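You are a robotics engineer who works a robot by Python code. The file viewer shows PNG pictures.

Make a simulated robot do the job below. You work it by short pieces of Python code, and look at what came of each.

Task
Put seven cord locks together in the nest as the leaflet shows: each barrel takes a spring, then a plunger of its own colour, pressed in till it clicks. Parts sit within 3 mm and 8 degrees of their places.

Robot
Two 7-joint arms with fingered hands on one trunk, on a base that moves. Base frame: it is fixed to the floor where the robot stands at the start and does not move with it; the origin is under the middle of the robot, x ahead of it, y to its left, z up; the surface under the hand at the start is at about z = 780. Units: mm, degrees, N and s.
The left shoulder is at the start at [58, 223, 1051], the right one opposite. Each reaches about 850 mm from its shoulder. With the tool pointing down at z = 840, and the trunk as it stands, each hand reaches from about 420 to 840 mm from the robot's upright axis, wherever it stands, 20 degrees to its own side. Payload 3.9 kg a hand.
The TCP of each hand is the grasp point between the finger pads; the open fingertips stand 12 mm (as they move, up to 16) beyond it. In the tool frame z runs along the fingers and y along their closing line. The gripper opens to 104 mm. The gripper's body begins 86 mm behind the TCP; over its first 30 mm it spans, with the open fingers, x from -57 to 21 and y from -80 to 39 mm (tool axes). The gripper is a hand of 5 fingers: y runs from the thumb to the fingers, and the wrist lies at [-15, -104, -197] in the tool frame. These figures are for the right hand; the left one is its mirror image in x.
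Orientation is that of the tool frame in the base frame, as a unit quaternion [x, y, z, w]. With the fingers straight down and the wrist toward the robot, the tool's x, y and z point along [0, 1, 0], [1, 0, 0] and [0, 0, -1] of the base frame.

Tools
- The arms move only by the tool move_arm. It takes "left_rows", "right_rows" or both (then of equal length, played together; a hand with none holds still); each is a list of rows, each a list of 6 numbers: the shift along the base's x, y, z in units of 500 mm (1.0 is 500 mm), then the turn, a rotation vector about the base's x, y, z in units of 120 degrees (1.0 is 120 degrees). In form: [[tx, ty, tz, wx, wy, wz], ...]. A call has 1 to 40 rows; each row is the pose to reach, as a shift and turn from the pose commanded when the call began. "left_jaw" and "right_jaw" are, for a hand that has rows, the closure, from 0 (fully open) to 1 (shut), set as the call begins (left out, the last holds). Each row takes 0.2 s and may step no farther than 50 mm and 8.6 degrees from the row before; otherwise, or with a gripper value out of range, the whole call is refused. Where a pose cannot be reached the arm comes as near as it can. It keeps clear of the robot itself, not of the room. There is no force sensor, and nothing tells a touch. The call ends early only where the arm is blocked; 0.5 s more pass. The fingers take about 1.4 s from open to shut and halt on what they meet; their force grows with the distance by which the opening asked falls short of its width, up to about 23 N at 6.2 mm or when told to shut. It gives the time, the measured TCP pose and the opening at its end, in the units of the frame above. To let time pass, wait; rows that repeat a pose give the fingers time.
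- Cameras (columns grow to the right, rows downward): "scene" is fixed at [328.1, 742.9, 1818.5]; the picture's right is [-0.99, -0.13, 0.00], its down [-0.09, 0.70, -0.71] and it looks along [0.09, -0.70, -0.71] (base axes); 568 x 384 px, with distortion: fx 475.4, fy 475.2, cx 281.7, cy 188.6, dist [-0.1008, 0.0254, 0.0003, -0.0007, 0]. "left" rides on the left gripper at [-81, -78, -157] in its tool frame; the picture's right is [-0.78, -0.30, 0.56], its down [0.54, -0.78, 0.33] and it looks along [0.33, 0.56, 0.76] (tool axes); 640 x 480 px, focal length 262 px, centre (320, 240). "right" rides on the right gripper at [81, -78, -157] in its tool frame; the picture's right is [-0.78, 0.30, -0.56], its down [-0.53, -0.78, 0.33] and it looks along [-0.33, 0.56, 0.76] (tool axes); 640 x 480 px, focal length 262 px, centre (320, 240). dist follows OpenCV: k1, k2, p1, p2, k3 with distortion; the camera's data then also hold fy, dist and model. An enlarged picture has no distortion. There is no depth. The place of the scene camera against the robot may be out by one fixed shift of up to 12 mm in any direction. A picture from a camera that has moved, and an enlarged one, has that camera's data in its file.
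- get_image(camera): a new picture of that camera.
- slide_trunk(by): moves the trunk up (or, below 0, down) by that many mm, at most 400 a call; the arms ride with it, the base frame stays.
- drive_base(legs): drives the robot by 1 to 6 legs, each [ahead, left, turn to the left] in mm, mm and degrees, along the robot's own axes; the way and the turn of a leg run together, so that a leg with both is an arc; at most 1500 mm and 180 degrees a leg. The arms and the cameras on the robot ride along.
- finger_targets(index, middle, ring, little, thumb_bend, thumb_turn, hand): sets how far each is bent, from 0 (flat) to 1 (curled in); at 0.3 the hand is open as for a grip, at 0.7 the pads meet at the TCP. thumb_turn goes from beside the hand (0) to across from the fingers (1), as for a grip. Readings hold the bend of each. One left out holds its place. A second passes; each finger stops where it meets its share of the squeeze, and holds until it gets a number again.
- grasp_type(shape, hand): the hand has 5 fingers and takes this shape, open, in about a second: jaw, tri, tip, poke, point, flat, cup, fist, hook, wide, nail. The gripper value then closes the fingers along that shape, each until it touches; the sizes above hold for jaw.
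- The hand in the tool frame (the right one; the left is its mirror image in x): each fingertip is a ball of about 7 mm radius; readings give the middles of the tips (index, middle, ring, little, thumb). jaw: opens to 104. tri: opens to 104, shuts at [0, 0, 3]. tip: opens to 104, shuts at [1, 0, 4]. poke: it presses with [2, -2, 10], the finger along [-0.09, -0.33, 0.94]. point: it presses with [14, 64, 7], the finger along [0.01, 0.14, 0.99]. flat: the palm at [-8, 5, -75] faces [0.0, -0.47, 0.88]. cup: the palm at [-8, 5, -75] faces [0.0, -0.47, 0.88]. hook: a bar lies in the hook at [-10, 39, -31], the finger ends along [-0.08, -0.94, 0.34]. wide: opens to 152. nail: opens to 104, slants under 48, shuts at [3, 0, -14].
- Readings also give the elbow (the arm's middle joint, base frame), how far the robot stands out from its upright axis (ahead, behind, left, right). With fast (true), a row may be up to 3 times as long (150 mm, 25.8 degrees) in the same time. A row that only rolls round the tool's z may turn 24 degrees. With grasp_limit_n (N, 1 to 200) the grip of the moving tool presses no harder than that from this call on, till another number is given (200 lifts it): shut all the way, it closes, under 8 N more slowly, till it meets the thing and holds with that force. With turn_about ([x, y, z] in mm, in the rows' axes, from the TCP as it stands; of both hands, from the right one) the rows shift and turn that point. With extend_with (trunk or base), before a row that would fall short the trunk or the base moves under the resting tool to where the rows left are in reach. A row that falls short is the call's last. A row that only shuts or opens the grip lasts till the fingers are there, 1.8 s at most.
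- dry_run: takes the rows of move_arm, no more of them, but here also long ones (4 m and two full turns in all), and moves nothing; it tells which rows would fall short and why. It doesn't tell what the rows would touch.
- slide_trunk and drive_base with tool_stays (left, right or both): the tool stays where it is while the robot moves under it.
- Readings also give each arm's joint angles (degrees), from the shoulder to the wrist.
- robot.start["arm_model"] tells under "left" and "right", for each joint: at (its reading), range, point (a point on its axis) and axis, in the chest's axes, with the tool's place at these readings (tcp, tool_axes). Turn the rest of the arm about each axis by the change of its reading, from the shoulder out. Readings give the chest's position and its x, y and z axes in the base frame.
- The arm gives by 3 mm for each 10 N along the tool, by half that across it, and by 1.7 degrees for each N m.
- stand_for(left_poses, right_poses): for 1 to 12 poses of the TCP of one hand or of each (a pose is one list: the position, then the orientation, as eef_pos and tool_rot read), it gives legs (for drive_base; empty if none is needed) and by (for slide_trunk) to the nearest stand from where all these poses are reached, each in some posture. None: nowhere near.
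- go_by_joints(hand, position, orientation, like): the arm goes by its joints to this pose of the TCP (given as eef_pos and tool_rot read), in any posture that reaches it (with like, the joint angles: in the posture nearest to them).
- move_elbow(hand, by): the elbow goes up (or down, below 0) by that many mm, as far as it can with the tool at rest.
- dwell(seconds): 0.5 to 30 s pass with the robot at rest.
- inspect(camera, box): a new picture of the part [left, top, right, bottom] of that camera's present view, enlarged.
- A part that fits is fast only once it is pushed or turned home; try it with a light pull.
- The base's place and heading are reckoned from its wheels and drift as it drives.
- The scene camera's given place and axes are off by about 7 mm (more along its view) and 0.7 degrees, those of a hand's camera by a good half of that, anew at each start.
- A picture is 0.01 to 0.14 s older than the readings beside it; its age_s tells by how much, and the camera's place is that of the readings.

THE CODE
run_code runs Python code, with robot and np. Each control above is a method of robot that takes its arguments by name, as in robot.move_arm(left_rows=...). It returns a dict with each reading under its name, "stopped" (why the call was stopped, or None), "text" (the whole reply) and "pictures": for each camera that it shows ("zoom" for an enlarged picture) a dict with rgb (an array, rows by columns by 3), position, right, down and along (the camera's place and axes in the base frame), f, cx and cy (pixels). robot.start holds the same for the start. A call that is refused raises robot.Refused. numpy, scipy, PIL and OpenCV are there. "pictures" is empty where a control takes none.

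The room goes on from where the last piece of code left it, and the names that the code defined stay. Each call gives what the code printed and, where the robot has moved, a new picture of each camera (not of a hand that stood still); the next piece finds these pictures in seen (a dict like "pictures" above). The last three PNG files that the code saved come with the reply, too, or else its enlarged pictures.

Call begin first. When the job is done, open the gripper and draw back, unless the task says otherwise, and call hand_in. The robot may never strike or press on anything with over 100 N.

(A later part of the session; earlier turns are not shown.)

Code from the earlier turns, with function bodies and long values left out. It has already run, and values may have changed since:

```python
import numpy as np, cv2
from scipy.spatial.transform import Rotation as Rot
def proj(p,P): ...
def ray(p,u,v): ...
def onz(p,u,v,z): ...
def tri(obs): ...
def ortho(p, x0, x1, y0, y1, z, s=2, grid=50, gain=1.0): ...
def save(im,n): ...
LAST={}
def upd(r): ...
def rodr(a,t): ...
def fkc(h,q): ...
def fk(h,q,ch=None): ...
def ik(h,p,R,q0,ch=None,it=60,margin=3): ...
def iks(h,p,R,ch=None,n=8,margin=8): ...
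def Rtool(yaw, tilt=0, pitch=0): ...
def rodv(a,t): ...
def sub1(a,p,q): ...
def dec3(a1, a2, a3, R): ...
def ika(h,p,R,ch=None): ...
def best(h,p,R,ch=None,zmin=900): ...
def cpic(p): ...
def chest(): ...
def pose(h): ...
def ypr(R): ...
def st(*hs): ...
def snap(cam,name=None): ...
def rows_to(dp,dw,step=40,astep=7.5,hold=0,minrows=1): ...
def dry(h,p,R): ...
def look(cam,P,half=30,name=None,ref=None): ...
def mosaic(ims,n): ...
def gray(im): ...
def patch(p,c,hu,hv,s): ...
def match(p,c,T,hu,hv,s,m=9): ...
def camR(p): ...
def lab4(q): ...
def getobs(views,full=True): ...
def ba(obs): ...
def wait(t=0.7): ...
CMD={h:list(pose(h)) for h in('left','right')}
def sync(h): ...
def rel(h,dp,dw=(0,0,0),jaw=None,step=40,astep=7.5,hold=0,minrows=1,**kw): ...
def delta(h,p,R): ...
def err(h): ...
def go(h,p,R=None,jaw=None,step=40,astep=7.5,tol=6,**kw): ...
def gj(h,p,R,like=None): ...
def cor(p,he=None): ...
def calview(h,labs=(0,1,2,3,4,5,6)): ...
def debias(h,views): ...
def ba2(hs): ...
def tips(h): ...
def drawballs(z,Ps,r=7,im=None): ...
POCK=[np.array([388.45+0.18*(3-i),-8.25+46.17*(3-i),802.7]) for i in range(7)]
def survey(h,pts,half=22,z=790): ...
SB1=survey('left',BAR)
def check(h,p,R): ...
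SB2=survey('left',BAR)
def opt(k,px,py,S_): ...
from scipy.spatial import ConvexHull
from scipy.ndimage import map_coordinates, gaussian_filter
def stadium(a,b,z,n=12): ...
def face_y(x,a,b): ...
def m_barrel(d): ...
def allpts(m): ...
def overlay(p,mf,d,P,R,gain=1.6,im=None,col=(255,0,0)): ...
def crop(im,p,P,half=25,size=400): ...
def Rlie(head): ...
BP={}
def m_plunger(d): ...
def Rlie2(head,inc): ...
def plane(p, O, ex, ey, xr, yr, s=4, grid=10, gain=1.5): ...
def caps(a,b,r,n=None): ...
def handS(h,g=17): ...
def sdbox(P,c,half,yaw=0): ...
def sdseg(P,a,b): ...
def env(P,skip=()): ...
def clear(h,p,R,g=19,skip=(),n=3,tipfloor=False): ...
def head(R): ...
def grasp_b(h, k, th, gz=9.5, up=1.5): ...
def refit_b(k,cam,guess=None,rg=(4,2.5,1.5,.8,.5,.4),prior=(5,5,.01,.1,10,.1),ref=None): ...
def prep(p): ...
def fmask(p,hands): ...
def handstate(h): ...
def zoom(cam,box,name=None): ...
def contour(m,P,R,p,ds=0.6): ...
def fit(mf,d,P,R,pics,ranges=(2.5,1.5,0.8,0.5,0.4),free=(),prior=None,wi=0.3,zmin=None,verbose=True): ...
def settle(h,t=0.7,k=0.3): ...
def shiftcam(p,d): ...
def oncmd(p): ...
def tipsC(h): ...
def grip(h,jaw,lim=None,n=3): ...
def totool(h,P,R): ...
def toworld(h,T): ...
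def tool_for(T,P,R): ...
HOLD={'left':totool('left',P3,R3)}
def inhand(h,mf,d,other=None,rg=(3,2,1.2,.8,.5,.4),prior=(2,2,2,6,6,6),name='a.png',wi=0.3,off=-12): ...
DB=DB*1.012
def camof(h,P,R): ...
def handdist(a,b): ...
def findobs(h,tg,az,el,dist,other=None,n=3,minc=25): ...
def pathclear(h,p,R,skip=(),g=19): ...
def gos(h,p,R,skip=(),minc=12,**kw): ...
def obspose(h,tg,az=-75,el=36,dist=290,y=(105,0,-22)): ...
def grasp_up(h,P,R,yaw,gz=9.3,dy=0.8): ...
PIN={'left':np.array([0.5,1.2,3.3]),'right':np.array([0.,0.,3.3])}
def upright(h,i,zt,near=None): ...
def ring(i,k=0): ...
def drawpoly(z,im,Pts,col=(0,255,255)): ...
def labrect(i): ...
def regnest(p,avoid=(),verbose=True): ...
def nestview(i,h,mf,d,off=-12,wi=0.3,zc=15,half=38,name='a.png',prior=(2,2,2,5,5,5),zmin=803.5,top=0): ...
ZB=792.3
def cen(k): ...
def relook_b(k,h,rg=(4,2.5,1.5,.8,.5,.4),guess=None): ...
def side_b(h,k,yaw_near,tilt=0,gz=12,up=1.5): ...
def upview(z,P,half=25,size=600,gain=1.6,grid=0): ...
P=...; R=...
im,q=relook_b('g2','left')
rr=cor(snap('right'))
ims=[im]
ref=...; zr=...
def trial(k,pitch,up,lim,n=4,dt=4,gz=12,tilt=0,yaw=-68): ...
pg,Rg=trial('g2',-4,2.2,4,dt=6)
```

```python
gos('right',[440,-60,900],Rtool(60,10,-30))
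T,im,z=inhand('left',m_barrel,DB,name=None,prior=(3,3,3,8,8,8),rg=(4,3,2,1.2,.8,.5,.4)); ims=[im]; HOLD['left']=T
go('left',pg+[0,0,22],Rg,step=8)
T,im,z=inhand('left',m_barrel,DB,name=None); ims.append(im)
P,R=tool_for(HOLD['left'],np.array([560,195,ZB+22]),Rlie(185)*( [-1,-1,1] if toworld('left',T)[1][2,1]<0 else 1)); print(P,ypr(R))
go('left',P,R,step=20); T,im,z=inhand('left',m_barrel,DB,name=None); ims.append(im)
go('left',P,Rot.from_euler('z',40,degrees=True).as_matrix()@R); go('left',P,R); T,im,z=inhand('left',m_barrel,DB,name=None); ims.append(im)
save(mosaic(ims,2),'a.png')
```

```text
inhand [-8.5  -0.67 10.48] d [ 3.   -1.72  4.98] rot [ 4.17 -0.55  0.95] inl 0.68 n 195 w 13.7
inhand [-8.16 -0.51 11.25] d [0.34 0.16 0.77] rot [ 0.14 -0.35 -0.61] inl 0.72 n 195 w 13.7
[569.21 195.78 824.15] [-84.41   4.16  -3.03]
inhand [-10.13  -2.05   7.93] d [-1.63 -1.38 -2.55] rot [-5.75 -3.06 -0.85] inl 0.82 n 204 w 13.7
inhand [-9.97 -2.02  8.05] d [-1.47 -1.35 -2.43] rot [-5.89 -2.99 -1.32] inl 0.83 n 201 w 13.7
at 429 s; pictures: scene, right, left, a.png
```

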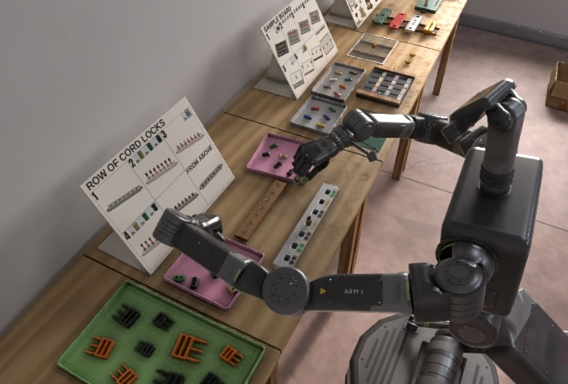

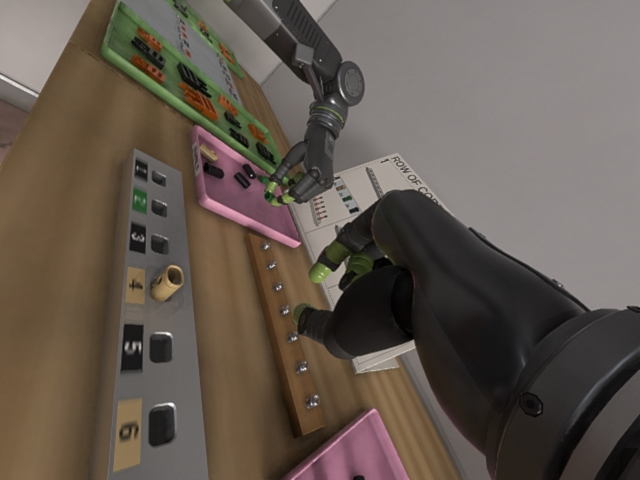

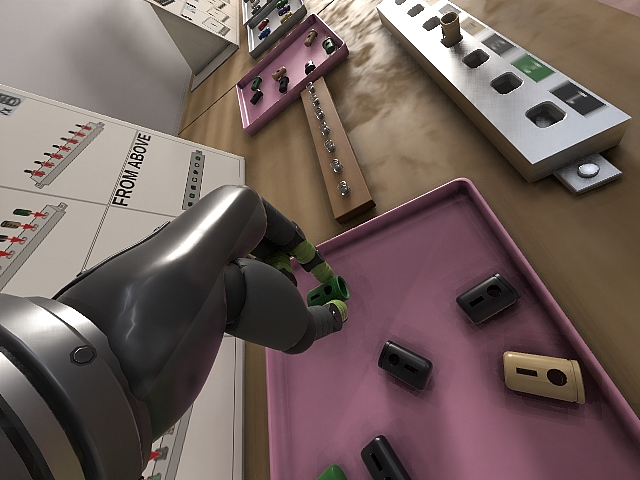

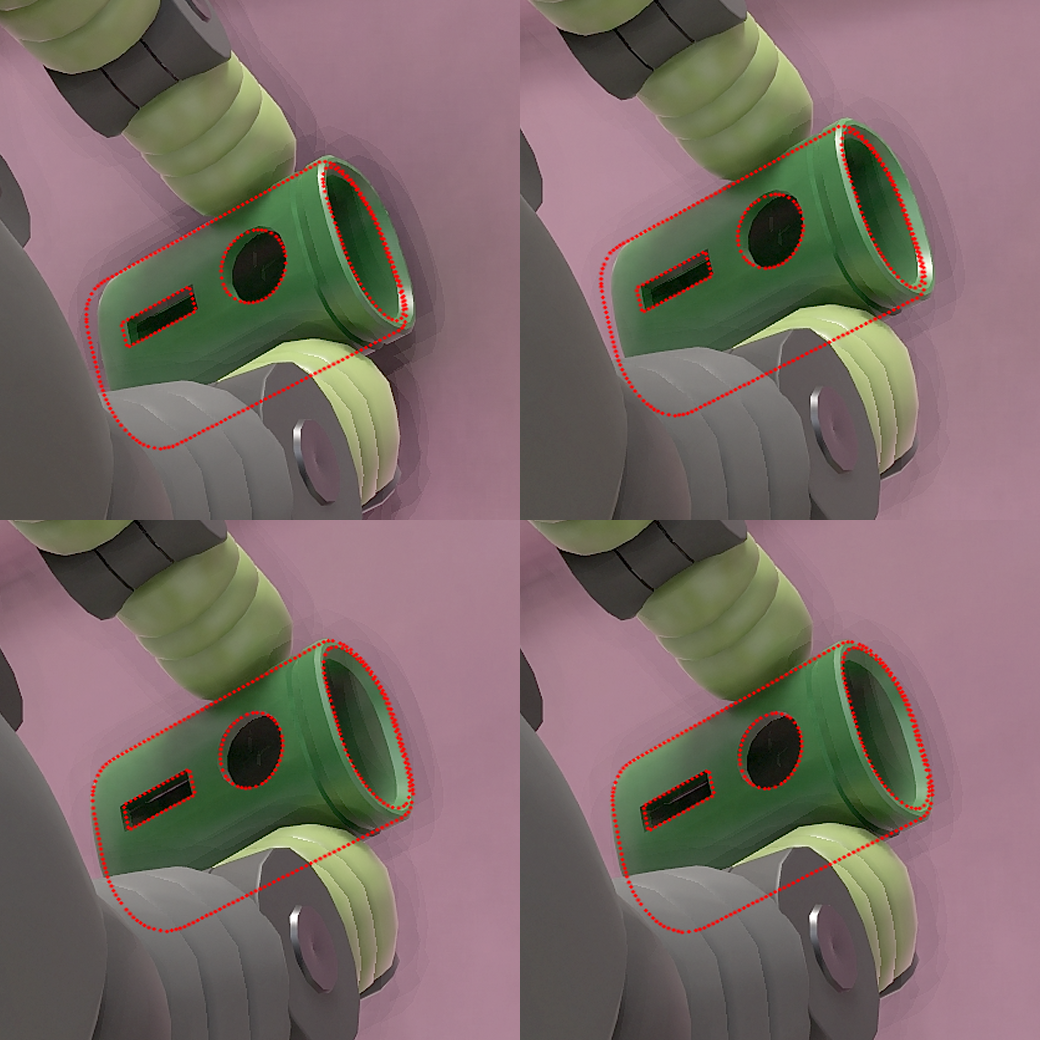

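```python
Rr=Rot.from_euler('z',-15,degrees=True).as_matrix()@Rg
go('left',[570,200,pg[2]+15],Rr); go('left',[570,200,pg[2]+0.7],Rr,step=4); wait(0.3); grip('left',0.73); go('left',[570,200,pg[2]+25],Rr,step=10); settle('left')
im,q=relook_b('g2','left',guess=(np.array([558.5,200,ZB]),Rlie(185.4)))
R=Rtool(60,0,20); gos('right',POCK[3]+[85,-45,105],R); settle('right')
zt=regnest(oncmd(look('right',POCK[3]+[-4,0,10],25,ref=cor(snap('right'))))); print(zt['position'])
save(mosaic([im,ortho(zt,374,402,-22,6,823,s=19,grid=2,gain=1.3)],2),'a.png')
```

```text
Traceback (most recent call last):
  File "code61", line 3, in <module>
    go('left',[570,200,pg[2]+15],Rr); go('left',[570,200,pg[2]+0.7],Rr,step=4); wait(0.3); grip('left',0.73); go('left',[570,200,pg[2]+25],Rr,step=10); settle('left')
                                                                                ~~~~^^^^^
  File "code19", line 2, in wait
    def wait(t=0.7): return upd(robot.dwell(seconds=t))
                                ~~~~~~~~~~~^^^^^^^^^^^
Refused: 0.3 is not a number from 0.5 to 30
at 430 s; pictures: scene, left
```

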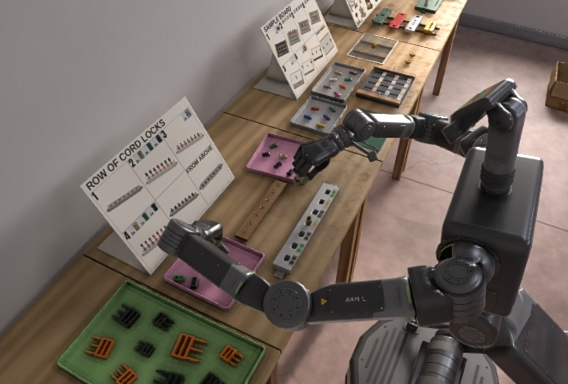

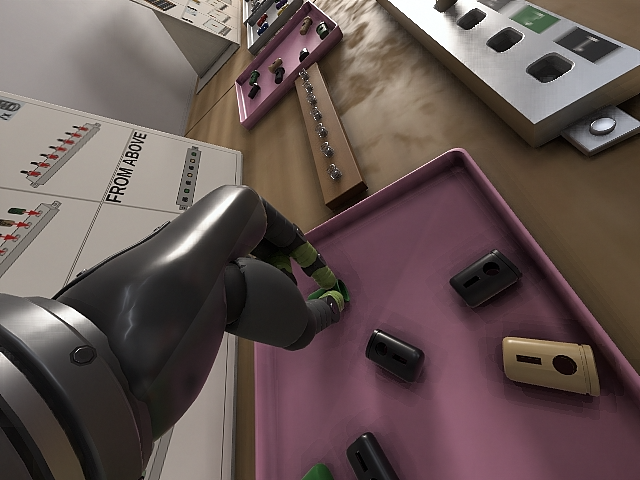

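```python
def wait(t=0.7): return upd(robot.dwell(seconds=max(t,0.5)))
print(LAST['left_width'],np.array(LAST['left_fingertips'])[[0,4]].ravel())
z=look('left',CMD['left'][0],25,ref=cor(snap('left'))); a=z['rgb']
grip('left',0.73); go('left',[570,200,pg[2]+25],Rr,step=10); settle('left')
z=oncmd(look('left',[572,202,792],35,ref=cor(snap('left'))))
save(mosaic([a,ortho(z,545,600,175,230,799,s=9,grid=5,gain=1.5)],2),'a.png')
```

```text
12.1 [ -1.9   6.1   1.7  -1.2 -11.6   1.8]
width 29.9 [  0.1  21.    3.6  -0.1 -23.1   2.7] [-0.44 -1.07 -0.11] [-0.22  0.28  0.26]
at 434 s; pictures: scene, left, a.png
```

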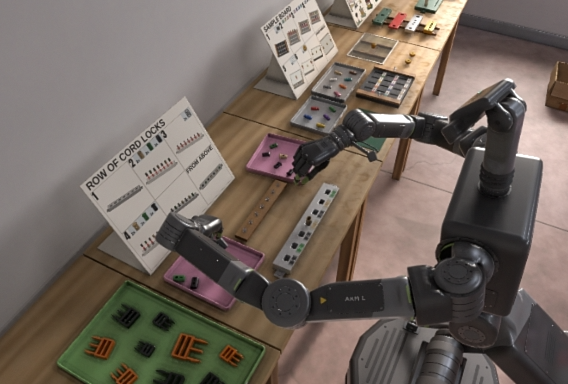

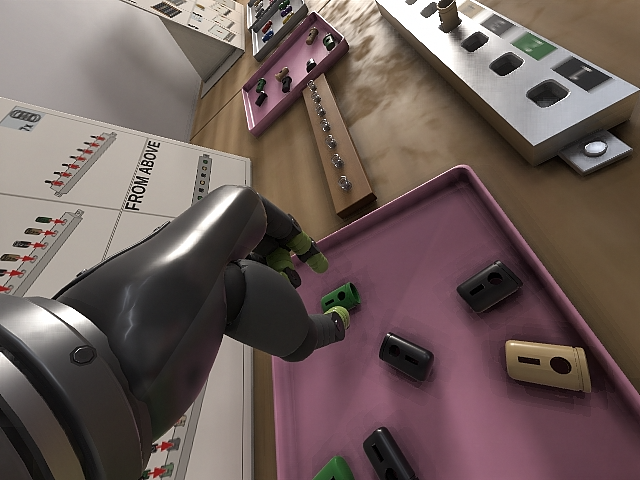

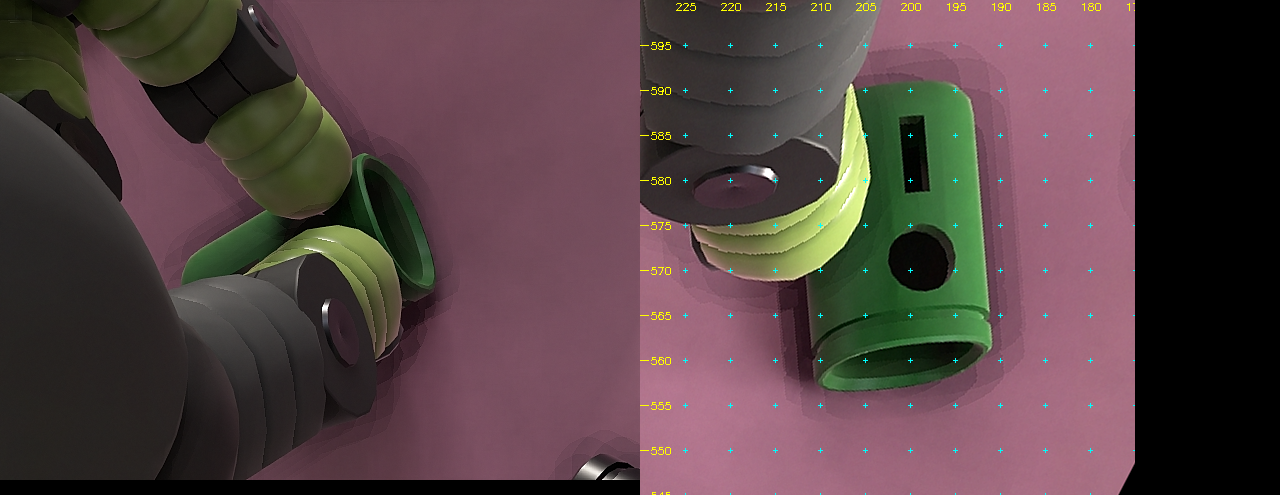

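```python
im,q=relook_b('g2','left',guess=(np.array([562,200.5,ZB]),Rlie(186))); save(im,'a.png')
def HS(h,g,gt=None):
    S_=handS(h,g); S_['tips'][1,3]=8.2; return S_
def hh(A,B):
    w=(999,)
    for na,a in A.items():
        for nb,b in B.items():
            d=(np.linalg.norm(a[:,None,:3]-b[None,:,:3],axis=2)-a[:,3:4]-b[:,3]).min(); w=min(w,(round(float(d),1),na,nb))
    return w
def place(S_,P,R): return {k:np.c_[v[:,:3]@R.T+P,v[:,3]] for k,v in S_.items()}
def Ry(a): return Rot.from_euler('y',a,degrees=True).as_matrix()
def Rx(a): return Rot.from_euler('x',a,degrees=True).as_matrix()
def Rz(a): return Rot.from_euler('z',a,degrees=True).as_matrix()
def H1rel(h,sy,tau,zc=-17.):
    # part frame; sy=+1: index at the mouth/head end; tau: Rtool tilt
    y=np.array([0,0,sy*1.]);z=np.array([0,-1.,0]);R=np.c_[np.cross(y,z),y,z]@Ry(-tau); return np.array([0,0,zc])-R@[0,0,3.3],R
def H2rel(h,sy,beta,zc=-9.3,pitch=0):
    # sy=+1: index on the upper (+Y) face; beta: Rtool tilt at the placing
    y=np.array([0,sy*1.,0]);z=np.array([0,0,-1.]);R=np.c_[np.cross(y,z),y,z]@Ry(-beta)@Rx(pitch); return np.array([0,0,zc])-R@[0,0,3.3],R
for sy1 in(1,-1):
  for sy2 in(1,-1):
    for beta in(-30,-40,30,45):
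        print('H1 index at mouth' if sy1>0 else 'H1 thumb at mouth','| H2',sy2,'beta',beta,[ (tau,hh(place(HS('left',21),*H1rel('left',sy1,tau)),place(HS('right',18),*H2rel('right',sy2,beta)))[0]) for tau in(-40,-20,0,15,30)])
```

```text
g2 [562.06 198.04 792.3 ] -175.8 moved [ 0.06 -2.46] inl 0.72 n 237
H1 index at mouth | H2 1 beta -30 [(-40, 4.6), (-20, -5.5), (0, -13.5), (15, -9.5), (30, -14.7)]
H1 index at mouth | H2 1 beta -40 [(-40, 5.2), (-20, -3.8), (0, -13.2), (15, -11.4), (30, -13.3)]
H1 index at mouth | H2 1 beta 30 [(-40, -14.4), (-20, -12.8), (0, -7.6), (15, -1.9), (30, 1.7)]
H1 index at mouth | H2 1 beta 45 [(-40, -15.5), (-20, -11.4), (0, -1.7), (15, 4.6), (30, 6.9)]
H1 index at mouth | H2 -1 beta -30 [(-40, -8.1), (-20, -14.8), (0, -8.1), (15, -2.7), (30, 2.5)]
H1 index at mouth | H2 -1 beta -40 [(-40, -11.4), (-20, -11.9), (0, -3.7), (15, 1.1), (30, 5.1)]
H1 index at mouth | H2 -1 beta 30 [(-40, 4.4), (-20, 0.4), (0, -7.9), (15, -10.9), (30, -10.3)]
H1 index at mouth | H2 -1 beta 45 [(-40, 4.5), (-20, 0.8), (0, -5.3), (15, -12.4), (30, -13.8)]
H1 thumb at mouth | H2 1 beta -30 [(-40, -15.4), (-20, -12.7), (0, -10.4), (15, -3.9), (30, 1.9)]
H1 thumb at mouth | H2 1 beta -40 [(-40, -13.2), (-20, -15.8), (0, -6.9), (15, -1.2), (30, 3.8)]
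H1 thumb at mouth | H2 1 beta 30 [(-40, 5.7), (-20, 1.9), (0, -2.5), (15, -8.1), (30, -15.3)]
H1 thumb at mouth | H2 1 beta 45 [(-40, 5.7), (-20, 1.8), (0, -0.7), (15, -3.5), (30, -8.5)]
H1 thumb at mouth | H2 -1 beta -30 [(-40, 4.0), (-20, 0.2), (0, -6.4), (15, -12.3), (30, -14.9)]
H1 thumb at mouth | H2 -1 beta -40 [(-40, 4.6), (-20, 2.0), (0, -3.5), (15, -8.8), (30, -14.4)]
H1 thumb at mouth | H2 -1 beta 30 [(-40, -10.3), (-20, -14.4), (0, -7.0), (15, -2.1), (30, 1.6)]
H1 thumb at mouth | H2 -1 beta 45 [(-40, -29.3), (-20, -9.2), (0, -2.6), (15, 0.7), (30, 2.8)]
at 434 s; pictures: a.png
```

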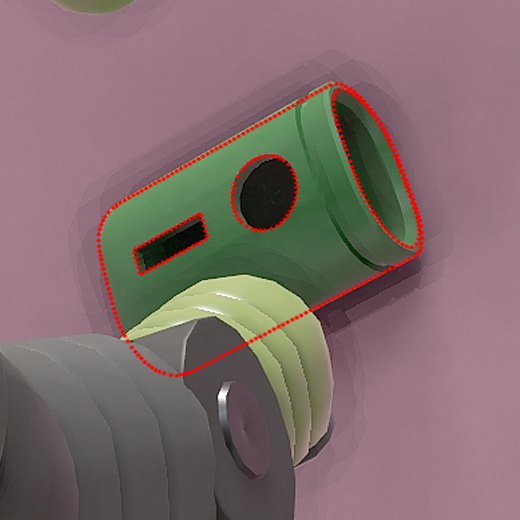

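```python
R=Rtool(60,0,20); gos('right',POCK[3]+[85,-45,105],R); settle('right')
zt=regnest(oncmd(look('right',POCK[3]+[-4,0,10],25,ref=cor(snap('right'))))); print(zt['position'])
z2=oncmd(look('right',POCK[3]+[0,0,15],10,ref=cor(snap('right')))); z2=shiftcam(z2,zt['shift'])
save(ortho(z2,374,402,-22,6,823,s=26,grid=2,gain=1.5),'a.png')
```

```text
reg right [-0.1   0.4  -2.35] n 127 inl 1.00
[ 397.57  -27.1  1078.11]
at 436 s; pictures: scene, right, a.png
```

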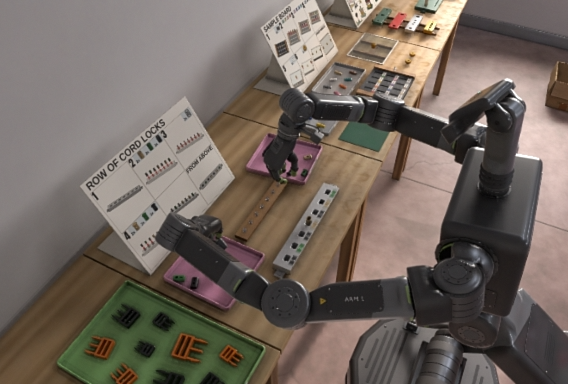

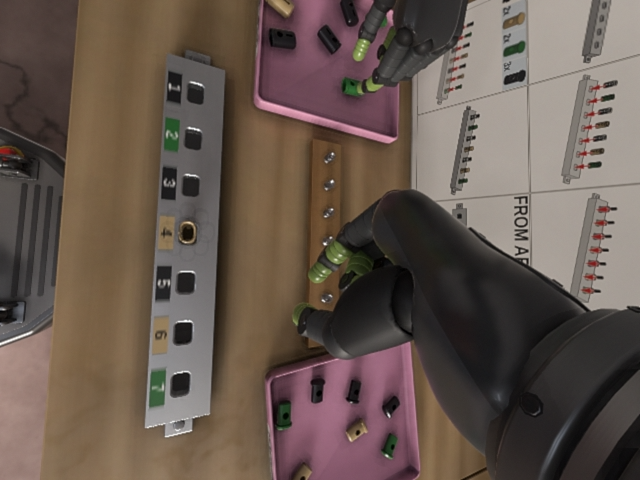

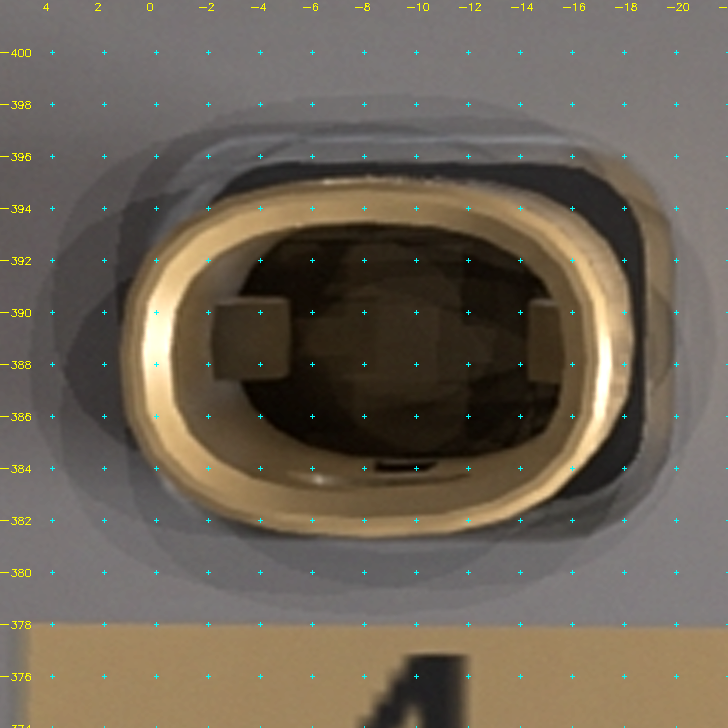

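```python
NE=2.5
def stadium(a,b,z,n=32):
    t=np.linspace(0,2*np.pi,n,endpoint=False); c,s=np.cos(t),np.sin(t)
    return np.c_[a*np.sign(c)*np.abs(c)**(2/NE),b*np.sign(s)*np.abs(s)**(2/NE),np.full(n,z)]
def face_y(x,a,b): return b*np.maximum(1-np.abs(x/a)**NE,0)**(1/NE)
def m_barrel(d):
    a,b,L,rf,hz,hr,s0,s1,sw,wi=d
    hull=np.vstack([stadium(a-.4,b-.4,0),stadium(a,b,-.4)]+[stadium(a-rf+rf*np.cos(t),b-rf+rf*np.cos(t),-L+rf-rf*np.sin(t)) for t in np.linspace(0,np.pi/2,5)])
    cur=[]; t=np.linspace(0,2*np.pi,25)
    for s in(1,-1):
        x=hr*np.cos(t); cur.append((np.c_[x,s*face_y(x,a,b),-hz+hr*np.sin(t)],np.array([0,s,0.]),0.25))
        k=np.array([[sw,-s0],[sw,-s1],[-sw,-s1],[-sw,-s0],[sw,-s0]]); cur.append((np.c_[k[:,0],np.full(5,s*b),k[:,1]],np.array([0,s,0.]),0.25))
    return [hull],cur
DB=np.array([9.7,6.8,30.1,2.5,9.3,3.7,16.65,25.1,1.35,1.9])
for k in('g2','k3','t2'):
  for S_ in(SB1,SB2):
    P0,R0=(BP[k] if k!='g2' else (np.array([494.4,181.7,793.7]),Rlie(-158.2))); P0=np.r_[P0[:2],ZB]
    P1,R1,_,q=fit(m_barrel,DB,P0,R0,[S_[k]],prior=[5,5,.01,.1,10,.1],ranges=(3,2,1.2,.8,.5),verbose=False)
    P1,R1,d,q=fit(m_barrel,DB,P1,R1,[S_[k]],prior=[5,5,.01,.1,10,.1],ranges=(.8,.5,.4),free=[0,2,3,4,5,6,7,8],verbose=False); print(k,d,round(q,2))
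def side_b(h,k,yaw_near,tilt=0,gz=12,up=2.2,lev=3.5):
    p,R=BP[k]; a=head(R)+90; a=yaw_near+((a-yaw_near+90)%180-90); Rt=Rtool(a,0)@Rx(-lev)@Ry(-tilt)
    return p-R[:,2]*gz+[0,0,up]-Rt@PIN[h],Rt
PIN['left']=np.array([0.3,0.3,3.4])
pg,Rg=side_b('left','g2',-85,tilt=-45,gz=9); print(pg,ypr(Rg),clear('left',pg,Rg,21.5,['g2'],5,True),best('left',pg,Rg))
```

```text
g2 [ 9.53  6.8  30.05  3.41  9.35  3.61 16.69 24.9   1.29  1.9 ] 0.97
g2 [ 9.61  6.8  30.33  3.98  9.11  3.67 16.5  24.86  1.31  1.9 ] 0.96
k3 [ 9.38  6.8  29.72  3.13  9.1   3.58 16.49 24.6   1.32  1.9 ] 0.92
k3 [ 9.35  6.8  29.96  3.5   8.88  3.57 16.42 24.81  1.29  1.9 ] 0.95
t2 [ 9.51  6.8  30.19  3.48  9.44  3.52 16.52 24.89  1.24  1.9 ] 0.99
t2 [ 9.57  6.8  30.31  3.53  9.    3.51 16.56 24.91  1.13  1.9 ] 0.89
[568.39 198.94 796.67] [-82.35 -44.89  -4.94] [(3.2, 'tips', 'table'), (4.9, 'thumb', 'k2'), (5.6, 'thumb', 'table'), (8.2, 'idx', 'table'), (16.7, 'tips', 'k2')] (np.float64(53.11431493669318), array([ 58.08,  46.69, -48.76,  90.89,  77.6 , -41.35, -73.45]))
at 436 s; pictures: none, as the robot has not moved
```

```python
DB=np.array([9.52,6.75,30.1,3.5,9.2,3.6,16.55,24.9,1.3,1.9])
gos('right',[470,-100,900],Rtool(75,0,-10))
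gos('left',pg+[0,0,22],Rg,skip=['g2'],minc=8); settle('left'); im0,q=relook_b('g2','left')
pg,Rg=side_b('left','g2',-85,tilt=-45,gz=9)
go('left',pg+[0,0,6],Rg,step=8); go('left',pg,Rg,step=3); wait(0.5)
box=[290,255,380,322]
def hz(): return zoom('left',box)
a0=hz()['rgb']
grip('left',1.0,3); HOLD['left']=totool('left',*BP['g2']); a1=hz()['rgb']
go('left',pg+[0,0,4],Rg,step=2)
log=[]
for i in range(14):
    z=hz(); log.append((LAST['clock'],LAST['left_width'],np.array(LAST['left_fingertips'])[[0,4]].ravel(),z['rgb'])); print(*log[-1][:3]); wait(3)
save(mosaic([cv2.resize(im,(400,300)) for im in [im0,a0,a1]+[log[i][3] for i in(0,1,2,4,6,8,10,12,13)]],3),'a.png')
```

```text
g2 [560.65 197.9  792.3 ] -175.4 moved [-1.41 -0.14] inl 0.97 n 173
width 10.4 [ -0.3  15.5   5.    0.  -14.6   4.5] [-1.25 -0.74  0.13] [-0.14 -0.08 -0.04]
444.5 9.9 [ -0.3  15.5   5.    0.2 -14.4   4.6]
447.5 9.9 [ -0.3  15.5   5.    0.2 -14.4   4.6]
450.5 9.9 [ -0.3  15.5   5.    0.2 -14.4   4.6]
453.5 9.9 [ -0.3  15.5   5.    0.2 -14.4   4.6]
456.5 9.9 [ -0.3  15.5   5.    0.2 -14.4   4.6]
459.5 9.9 [ -0.3  15.5   5.    0.2 -14.4   4.6]
462.5 9.9 [ -0.3  15.5   5.    0.2 -14.4   4.6]
465.5 9.9 [ -0.3  15.5   5.    0.2 -14.4   4.6]
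468.5 9.9 [ -0.3  15.5   5.    0.2 -14.4   4.6]
471.5 9.9 [ -0.3  15.5   5.    0.2 -14.4   4.6]
474.5 9.9 [ -0.3  15.5   5.    0.2 -14.4   4.6]
477.5 9.9 [ -0.3  15.5   5.    0.2 -14.4   4.6]
480.5 9.9 [ -0.3  15.5   5.    0.2 -14.4   4.6]
483.5 9.9 [ -0.3  15.5   5.    0.2 -14.4   4.6]
at 487 s; pictures: scene, right, left, a.png
```

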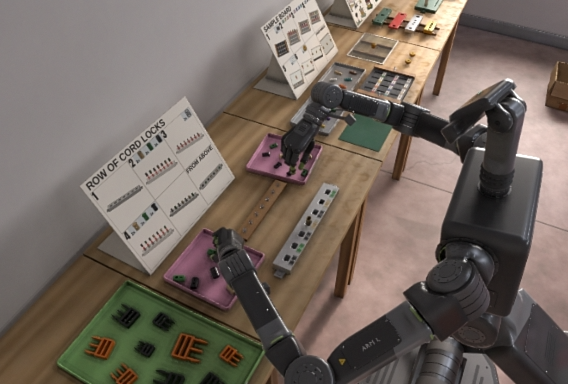

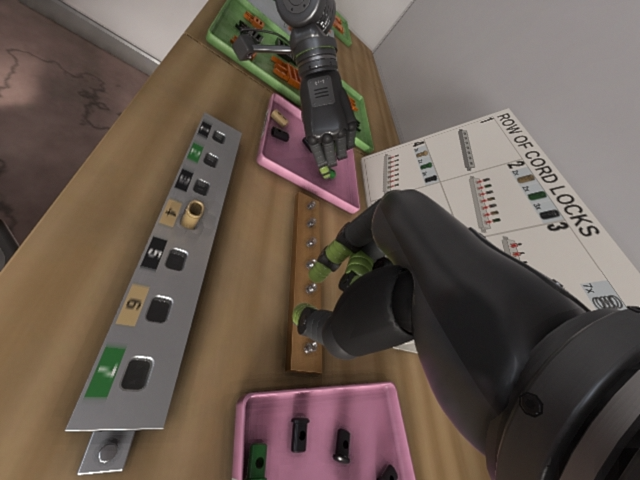

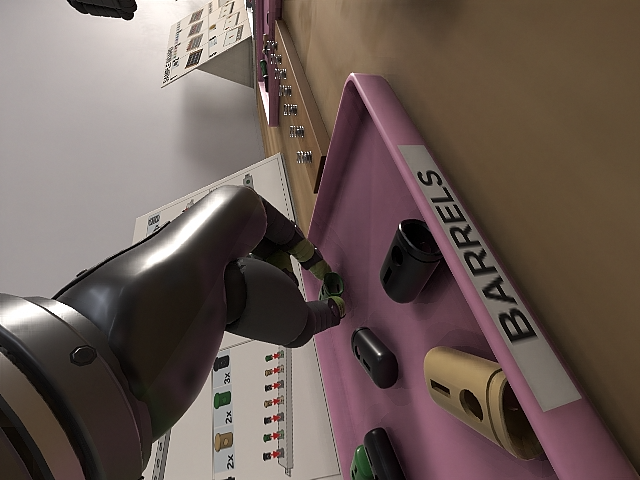

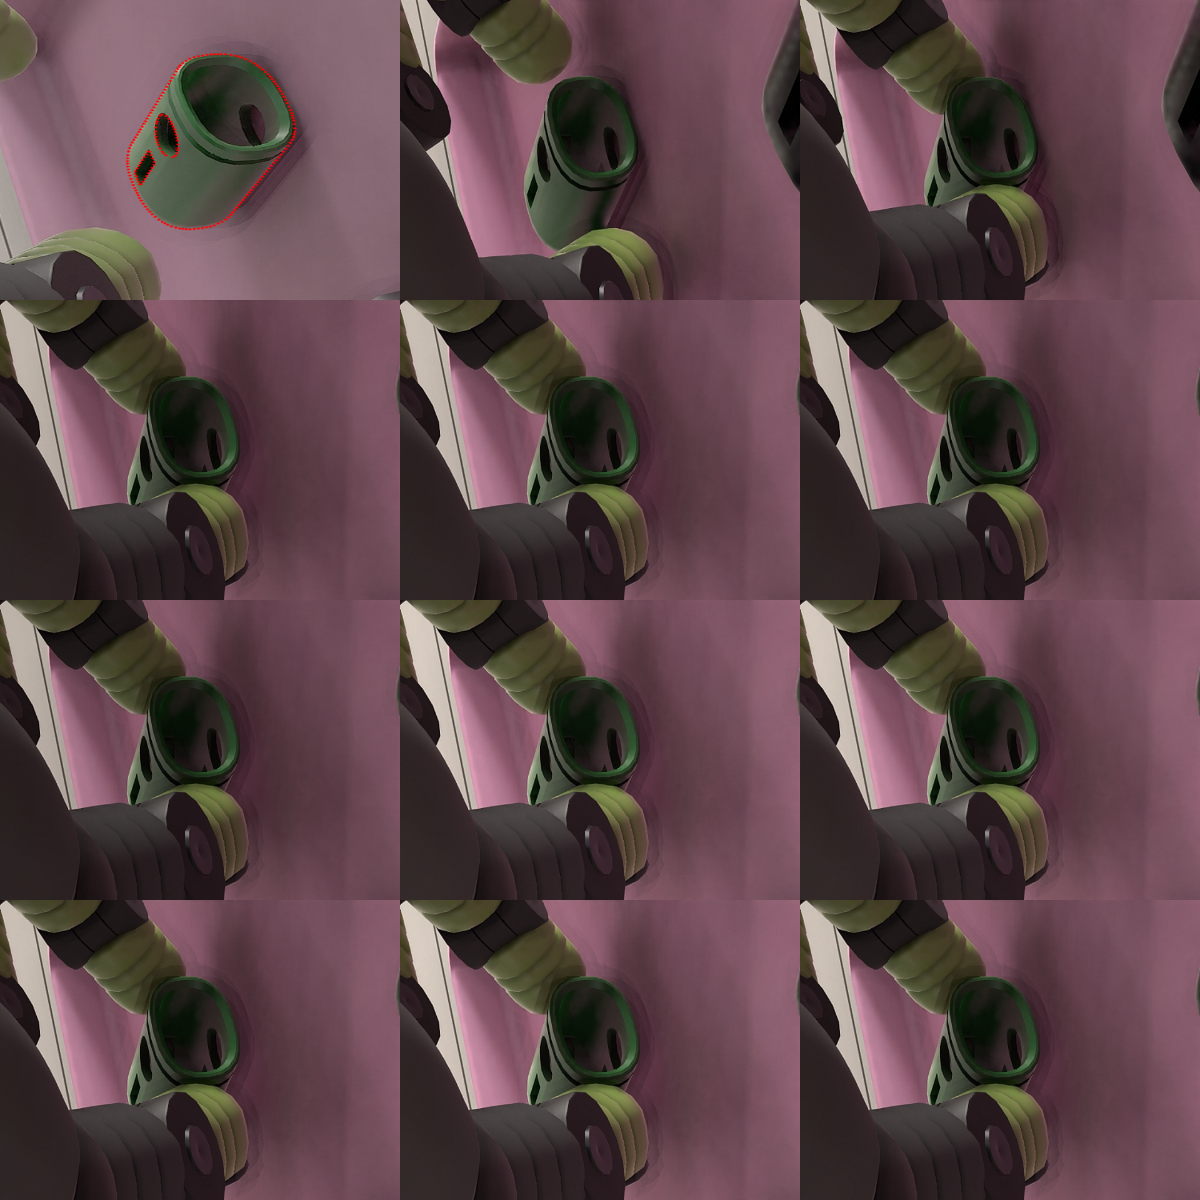

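```python
def held(h):
    f=np.array(LAST[h+'_fingertips']); return round(f[0,1]-f[4,1],1)
Po,Ro=obspose('right',POCK[1]+[0,0,10],az=-92,el=35,dist=310,y=(90,-5,-25)); print(Po,proj(camof('right',Po,Ro),POCK[1]),best('right',Po,Ro)[0])
gos('right',Po+[0,-40,10],Ro)
T,im,z=inhand('left',m_barrel,DB,name=None,prior=(1,1,1,4,4,4),rg=(2,1.2,.8,.5,.4)); ims=[im]; HOLD['left']=T
G2=BP.pop('g2')
go('left',pg+[0,0,35],Rg,step=8); print(held('left'))
gos('left',[465,100,840],Rg,step=25); print(held('left')); ims.append(hz()['rgb'])
P,R=upright('left',1,845,near=Rtool(-90,45)); print(P,ypr(R))
gos('left',[450,90,845],Rtool(-88,0),astep=6); print(held('left')); ims.append(hz()['rgb'])
gos('left',[425,86,845],R,astep=6); print(held('left')); st('left')
T,im,z=inhand('left',m_barrel,DB,name=None,prior=(1,1,1,4,4,4),rg=(2,1.2,.8,.5,.4)); ims.append(im)
save(mosaic(ims,2),'a.png')
```

```text
[451.73 -32.11 874.82] [[238.48 231.39]] 57.25791875100673
inhand [-7.91 -0.24 -0.91] d [-0.29 -0.41  0.5 ] rot [-0.39  0.59 -2.08] inl 0.90 n 114 w 9.9
29.9
29.9
[393.8   84.28 838.79] [-84.83  44.65  -0.86]
29.9
29.9
left [424.51  86.99 845.8 ] ypr [-84.71  44.59  -0.74] w 9.7 q [79.3, 20.1, -58.2, 50.8, 116.0, -103.5, -34.0] stop None
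inhand [-7.76 -0.66 -0.6 ] d [ 0.15 -0.41  0.32] rot [-2.81  0.51 -4.35] inl 0.72 n 74 w 9.7
at 495 s; pictures: scene, right, left, a.png
```

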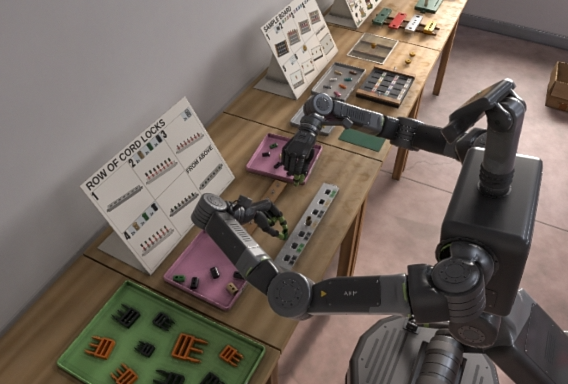

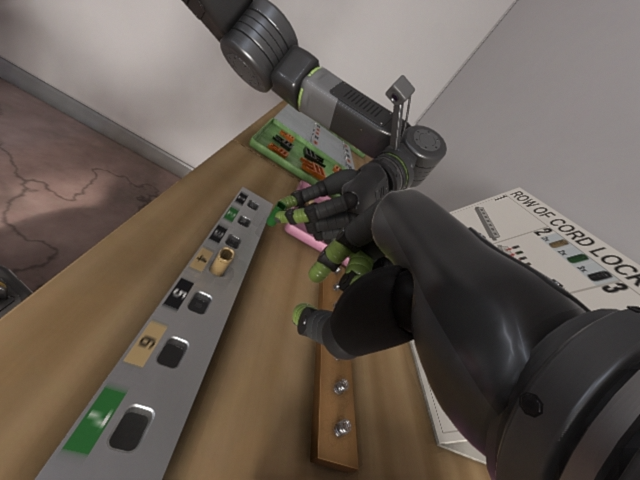

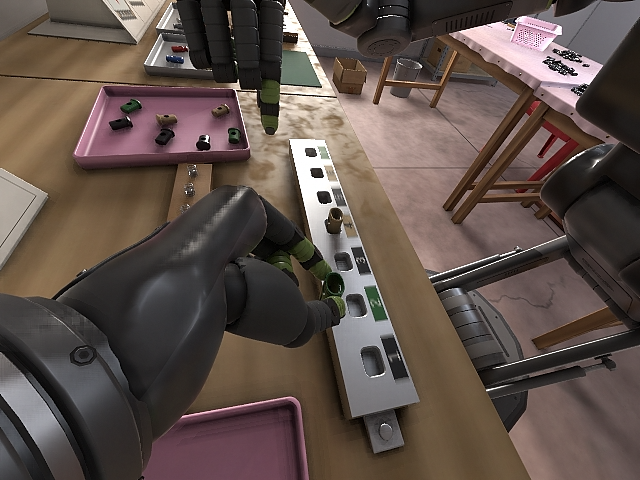

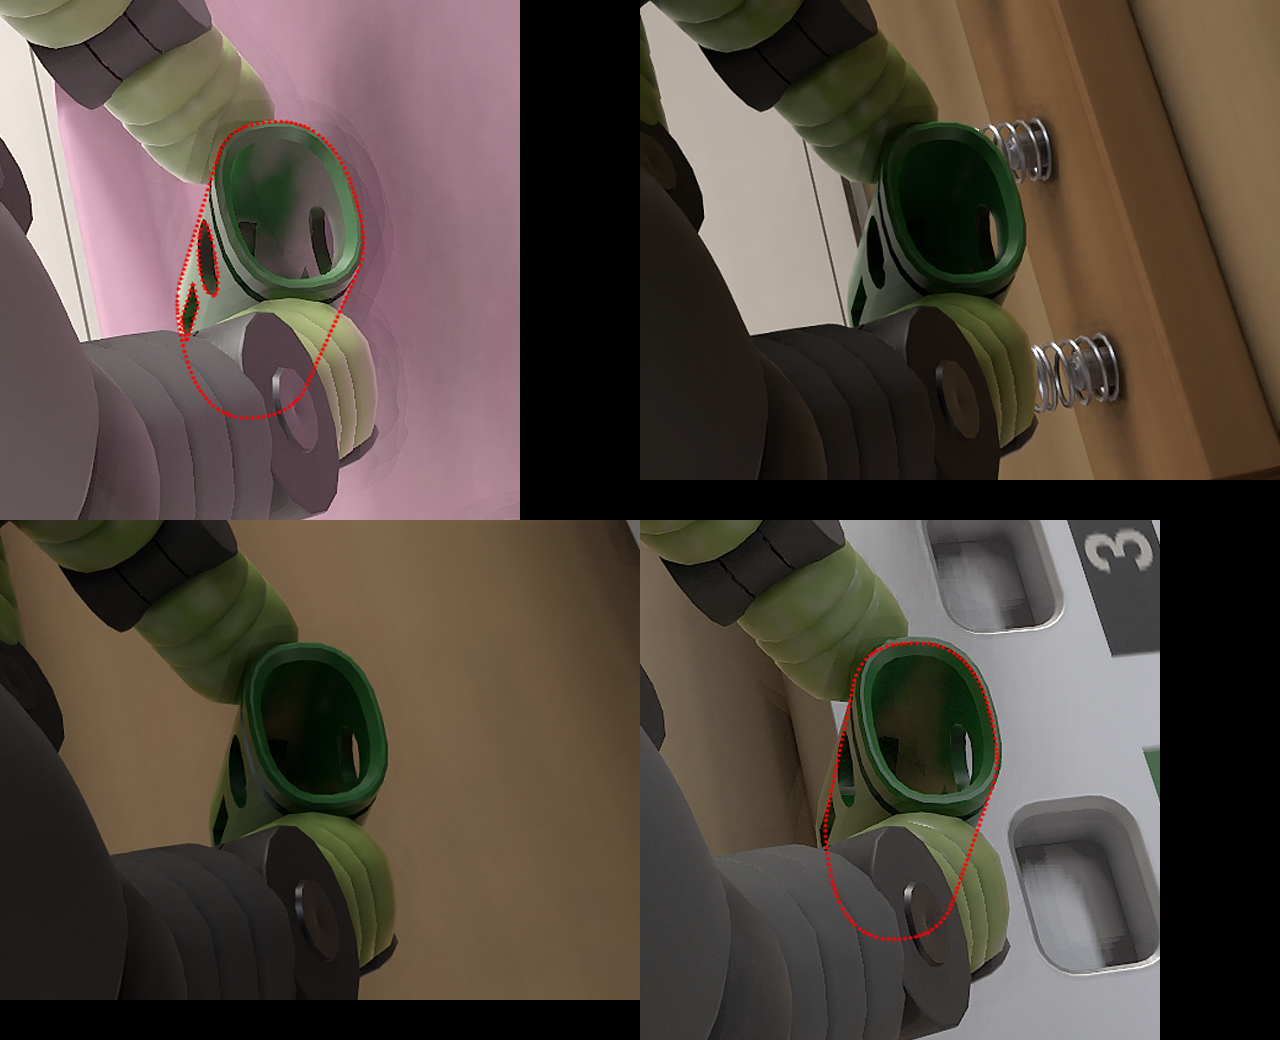

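```python
P,R=upright('left',1,839); go('left',P,R,step=15); gos('right',Po,Ro); settle('left',0.5); settle('right',0.5); print(held('left'))
P1,R1,_=nestview(1,'left',m_barrel,DB,prior=(2,2,2,3,3,3))
```

```text
29.9
reg left [-0.22  0.06  0.38] n 112 inl 1.00
reg right [-0.96 -0.64  2.01] n 254 inl 1.00
part rel. pocket [-0.77  0.24 36.05] lean [3.22 1.15] yaw -5.0 inl 0.55 n 165 w 9.7
at 498 s; pictures: scene, right, left, a.png
```

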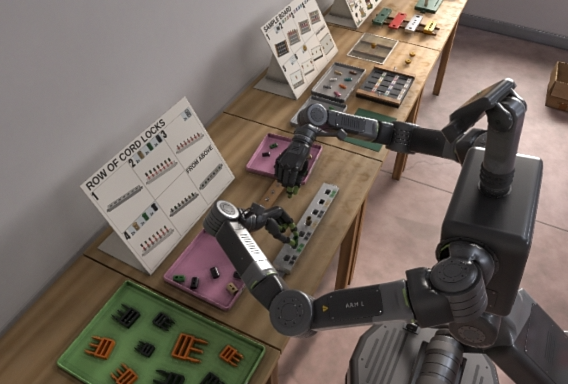

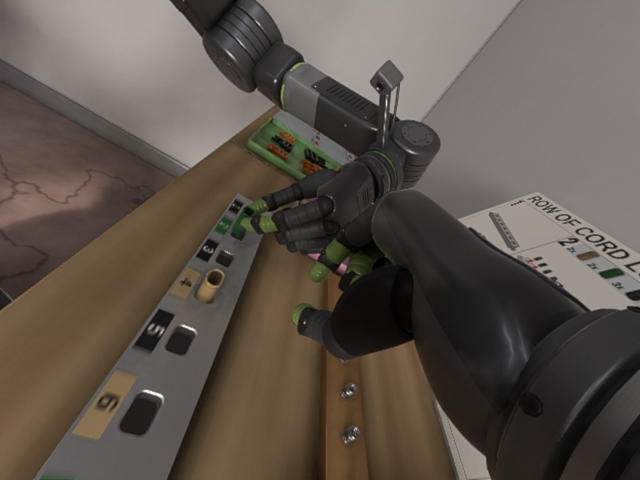

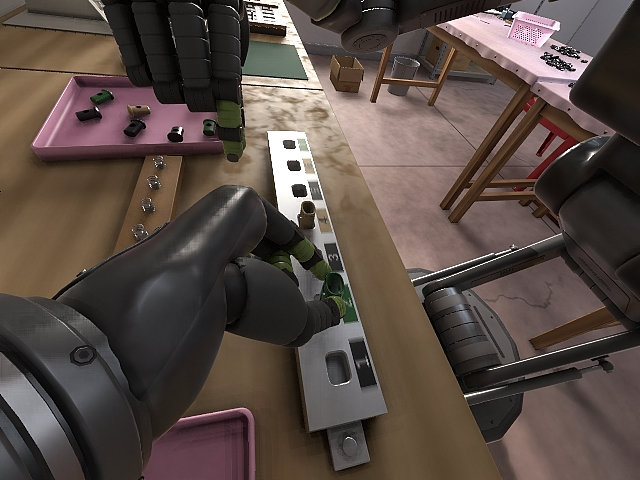

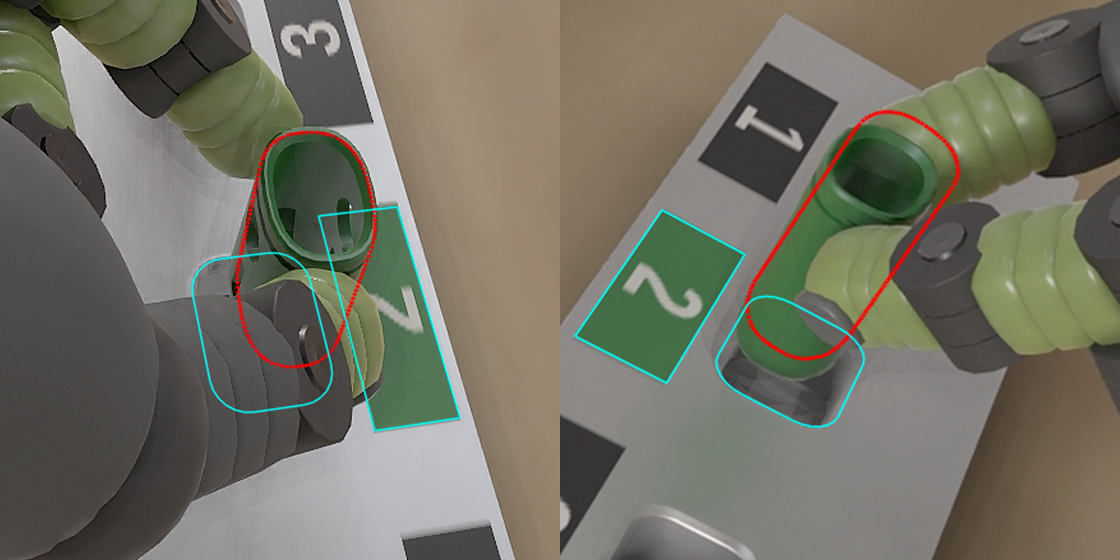

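```python
def m_barrel(d):
    a,b,L,rf,hz,hr,s0,s1,sw,wi=d
    hull=np.vstack([stadium(a-.3,b-.3,0),stadium(a,b,-.4)]+[stadium(a-rf+rf*np.cos(t),b-rf+rf*np.cos(t),-L+rf-rf*np.sin(t)) for t in np.linspace(0,np.pi/2,5)])
    cur=[]; t=np.linspace(0,2*np.pi,25)
    for s in(1,-1):
        x=hr*np.cos(t); cur.append((np.c_[x,s*face_y(x,a,b),-hz+hr*np.sin(t)],np.array([0,s,0.]),0.25))
        k=np.array([[sw,-s0],[sw,-s1],[-sw,-s1],[-sw,-s0],[sw,-s0]]); cur.append((np.c_[k[:,0],np.full(5,s*b),k[:,1]],np.array([0,s,0.]),0.25))
    r=stadium(a-wi,b-wi,-1.1); r=np.vstack([r,r[:1]]); e=np.diff(r,axis=0); n=np.c_[-e[:,1],e[:,0],0*e[:,0]]; n/=np.linalg.norm(n,axis=1)[:,None]; n=(n+[0,0,1])/2**.5
    r2=stadium(a-wi+1.1,b-wi+1.1,0); r2=np.vstack([r2,r2[:1]])
    cur+=[(r,n,0.05),(r2,-n,0.05)]
    return [hull],cur
def contour(m,P,R,p,ds=0.6):
    A=allpts(m); W=A@R.T+P; uv=proj(p,W); segs=[]; o=0; polys=[]
    for hi,hh_ in enumerate(m[0]):
        v=ConvexHull(uv[o:o+len(hh_)]).vertices+o; o+=len(hh_); segs+=[(i,j,hi) for i,j in zip(v,np.roll(v,-1))]; polys.append(uv[v].astype(np.float32))
    view=R.T@(p['position']-P); view/=np.linalg.norm(view)
    for c,n,th in m[1]:
        if n.ndim==1:
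            if n@view>th: segs+=[(o+i,o+i+1,-1) for i in range(len(c)-1)]
        elif view[2]>0.4: segs+=[(o+i,o+i+1,-1) for i in range(len(c)-1) if n[i]@view>th]
        o+=len(c)
    sc=p['f']/((P-p['position'])@p['along']); I=[];J=[];B=[];N=[];K=[]; acc=0
    for i,j,hi in segs:
        e=uv[j]-uv[i]; l=np.linalg.norm(e)
        if l<1e-6: continue
        acc+=l/sc/ds; n=int(acc); acc-=n
        for k in range(n):
            b=(k+.5)/n; q=uv[i]+b*e
            if hi>=0 and any(cv2.pointPolygonTest(pl,(float(q[0]),float(q[1])),True)>-0.3*sc for k2,pl in enumerate(polys) if k2!=hi): continue
            I.append(i);J.append(j);B.append(b);N.append([e[1]/l,-e[0]/l]);K.append(hi>=0)
    contour.sil=np.array(K)
    return np.array(I),np.array(J),np.array(B)[:,None],np.array(N),sc
def coarse(mf,d,P,R,p,rg=5,wi=0.3,zmin=None,pen=0.15):
    m=mf(d);A=allpts(m); I,J,B,N,sc=contour(m,P,R,p); sil=contour.sil; X=(A[I]*(1-B)+A[J]*B)@R.T+P; uv=proj(p,X); im=prep(p); H,W=im.shape[:2]
    if zmin is not None: k=X[:,2]>zmin; uv,N,sil=uv[k],N[k],sil[k]
    s=max(0.25*sc,0.8); sm=gaussian_filter(im,(s,s,0)); gy,gx=np.gradient(sm,axis=(0,1)); gx*=2.5*s; gy*=2.5*s
    p['_far']=np.linalg.norm(P-p['position'])+3; mk=fmask(p,p['hands']) if 'hands' in p else np.zeros((H,W))
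    t=np.arange(-rg,rg+.01,0.25); D=np.stack(np.meshgrid(t,t),-1).reshape(-1,2); U=uv[None]+D[:,None]*sc
    x=np.clip(U[...,0].astype(int),0,W-1);y=np.clip(U[...,1].astype(int),0,H-1); w=np.where(sil[:,None],[wi,1.5,1.5],[.7,0,0])
    gn=np.linalg.norm((gx[y,x]*N[None,:,:1]+gy[y,x]*N[None,:,1:])*w,axis=-1); gt=np.linalg.norm((gx[y,x]*N[None,:,1:]-gy[y,x]*N[None,:,:1])*w,axis=-1)
    v=np.sqrt(np.clip(gn-gt,0,0.3)); ok=mk[y,x]==0; v=np.where(ok,v,0.2).mean(1); v=v*(1-pen*(D**2).sum(1)/rg**2)
    return proj(p,P)[0]+D[v.argmax()]*sc, D[v.argmax()]
def nestview(i,h,mf,d,wi=0.3,zc=15,half=38,name='a.png',prior=(2,2,2,3,3,3),zmin=803.5,top=0,crg=5):
    o='left' if h=='right' else 'right'; c=POCK[i]+[0,0,zc]
    P,R=toworld(h,HOLD[h]); Z=[]
    for cam in(h,o):
        z=oncmd(look(cam,c+[-4,0,0],half,ref=cor(snap(cam)))); z=regnest(z,[(i,P[2]+top)]); Z.append(z)
    Z[1]['hands'][h]=Z[0]['hands'][h]
    cs=[coarse(mf,d,P,R,z,r_,wi,zmin) for z,r_ in zip(Z,(3,crg))]; P0,res=tri([(z,*c_[0]) for z,c_ in zip(Z,cs)]); print('coarse',P0-P,res)
    P1,R1,_,q=fit(mf,d,P0,R,Z,prior=prior,ranges=(1.2,.9,.7,.5),wi=wi,verbose=False,zmin=zmin)
    ims=[]
    for z in Z:
        im=drawpoly(z,overlay(z,mf,d,P1,R1),ring(i)); drawpoly(z,im,labrect(i)); ims.append(crop(im,z,c,half-2,560))
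    if name: save(mosaic(ims,2),name)
    yaw=(np.degrees(np.arctan2(R1[1,0],R1[0,0]))-90.2+90)%180-90
    print('part rel. pocket',P1-POCK[i],'lean',np.degrees(R1[:2,2]),'yaw %.1f'%yaw,'inl %.2f n %d'%(q,fit.n),'held',held(h))
    HOLD[h]=totool(h,P1,R1); nestview.q=q
    return P1,R1,ims
HOLD['left']=totool('left',np.r_[POCK[1][:2],839],Rz(90.2) if toworld('left',HOLD['left'])[1][1,0]>0 else Rz(-89.8))
P1,R1,_=nestview(1,'left',m_barrel,DB)
```

```text
reg left [-0.22  0.07  0.39] n 112 inl 1.00
reg right [-0.96 -0.63  2.  ] n 254 inl 1.00
coarse [-1.99 -1.58 -2.2 ] [0.13 0.13]
part rel. pocket [-1.91 -1.19 33.61] lean [0.54 0.5 ] yaw -2.6 inl 0.64 n 277 held 29.9
at 498 s; pictures: a.png
```

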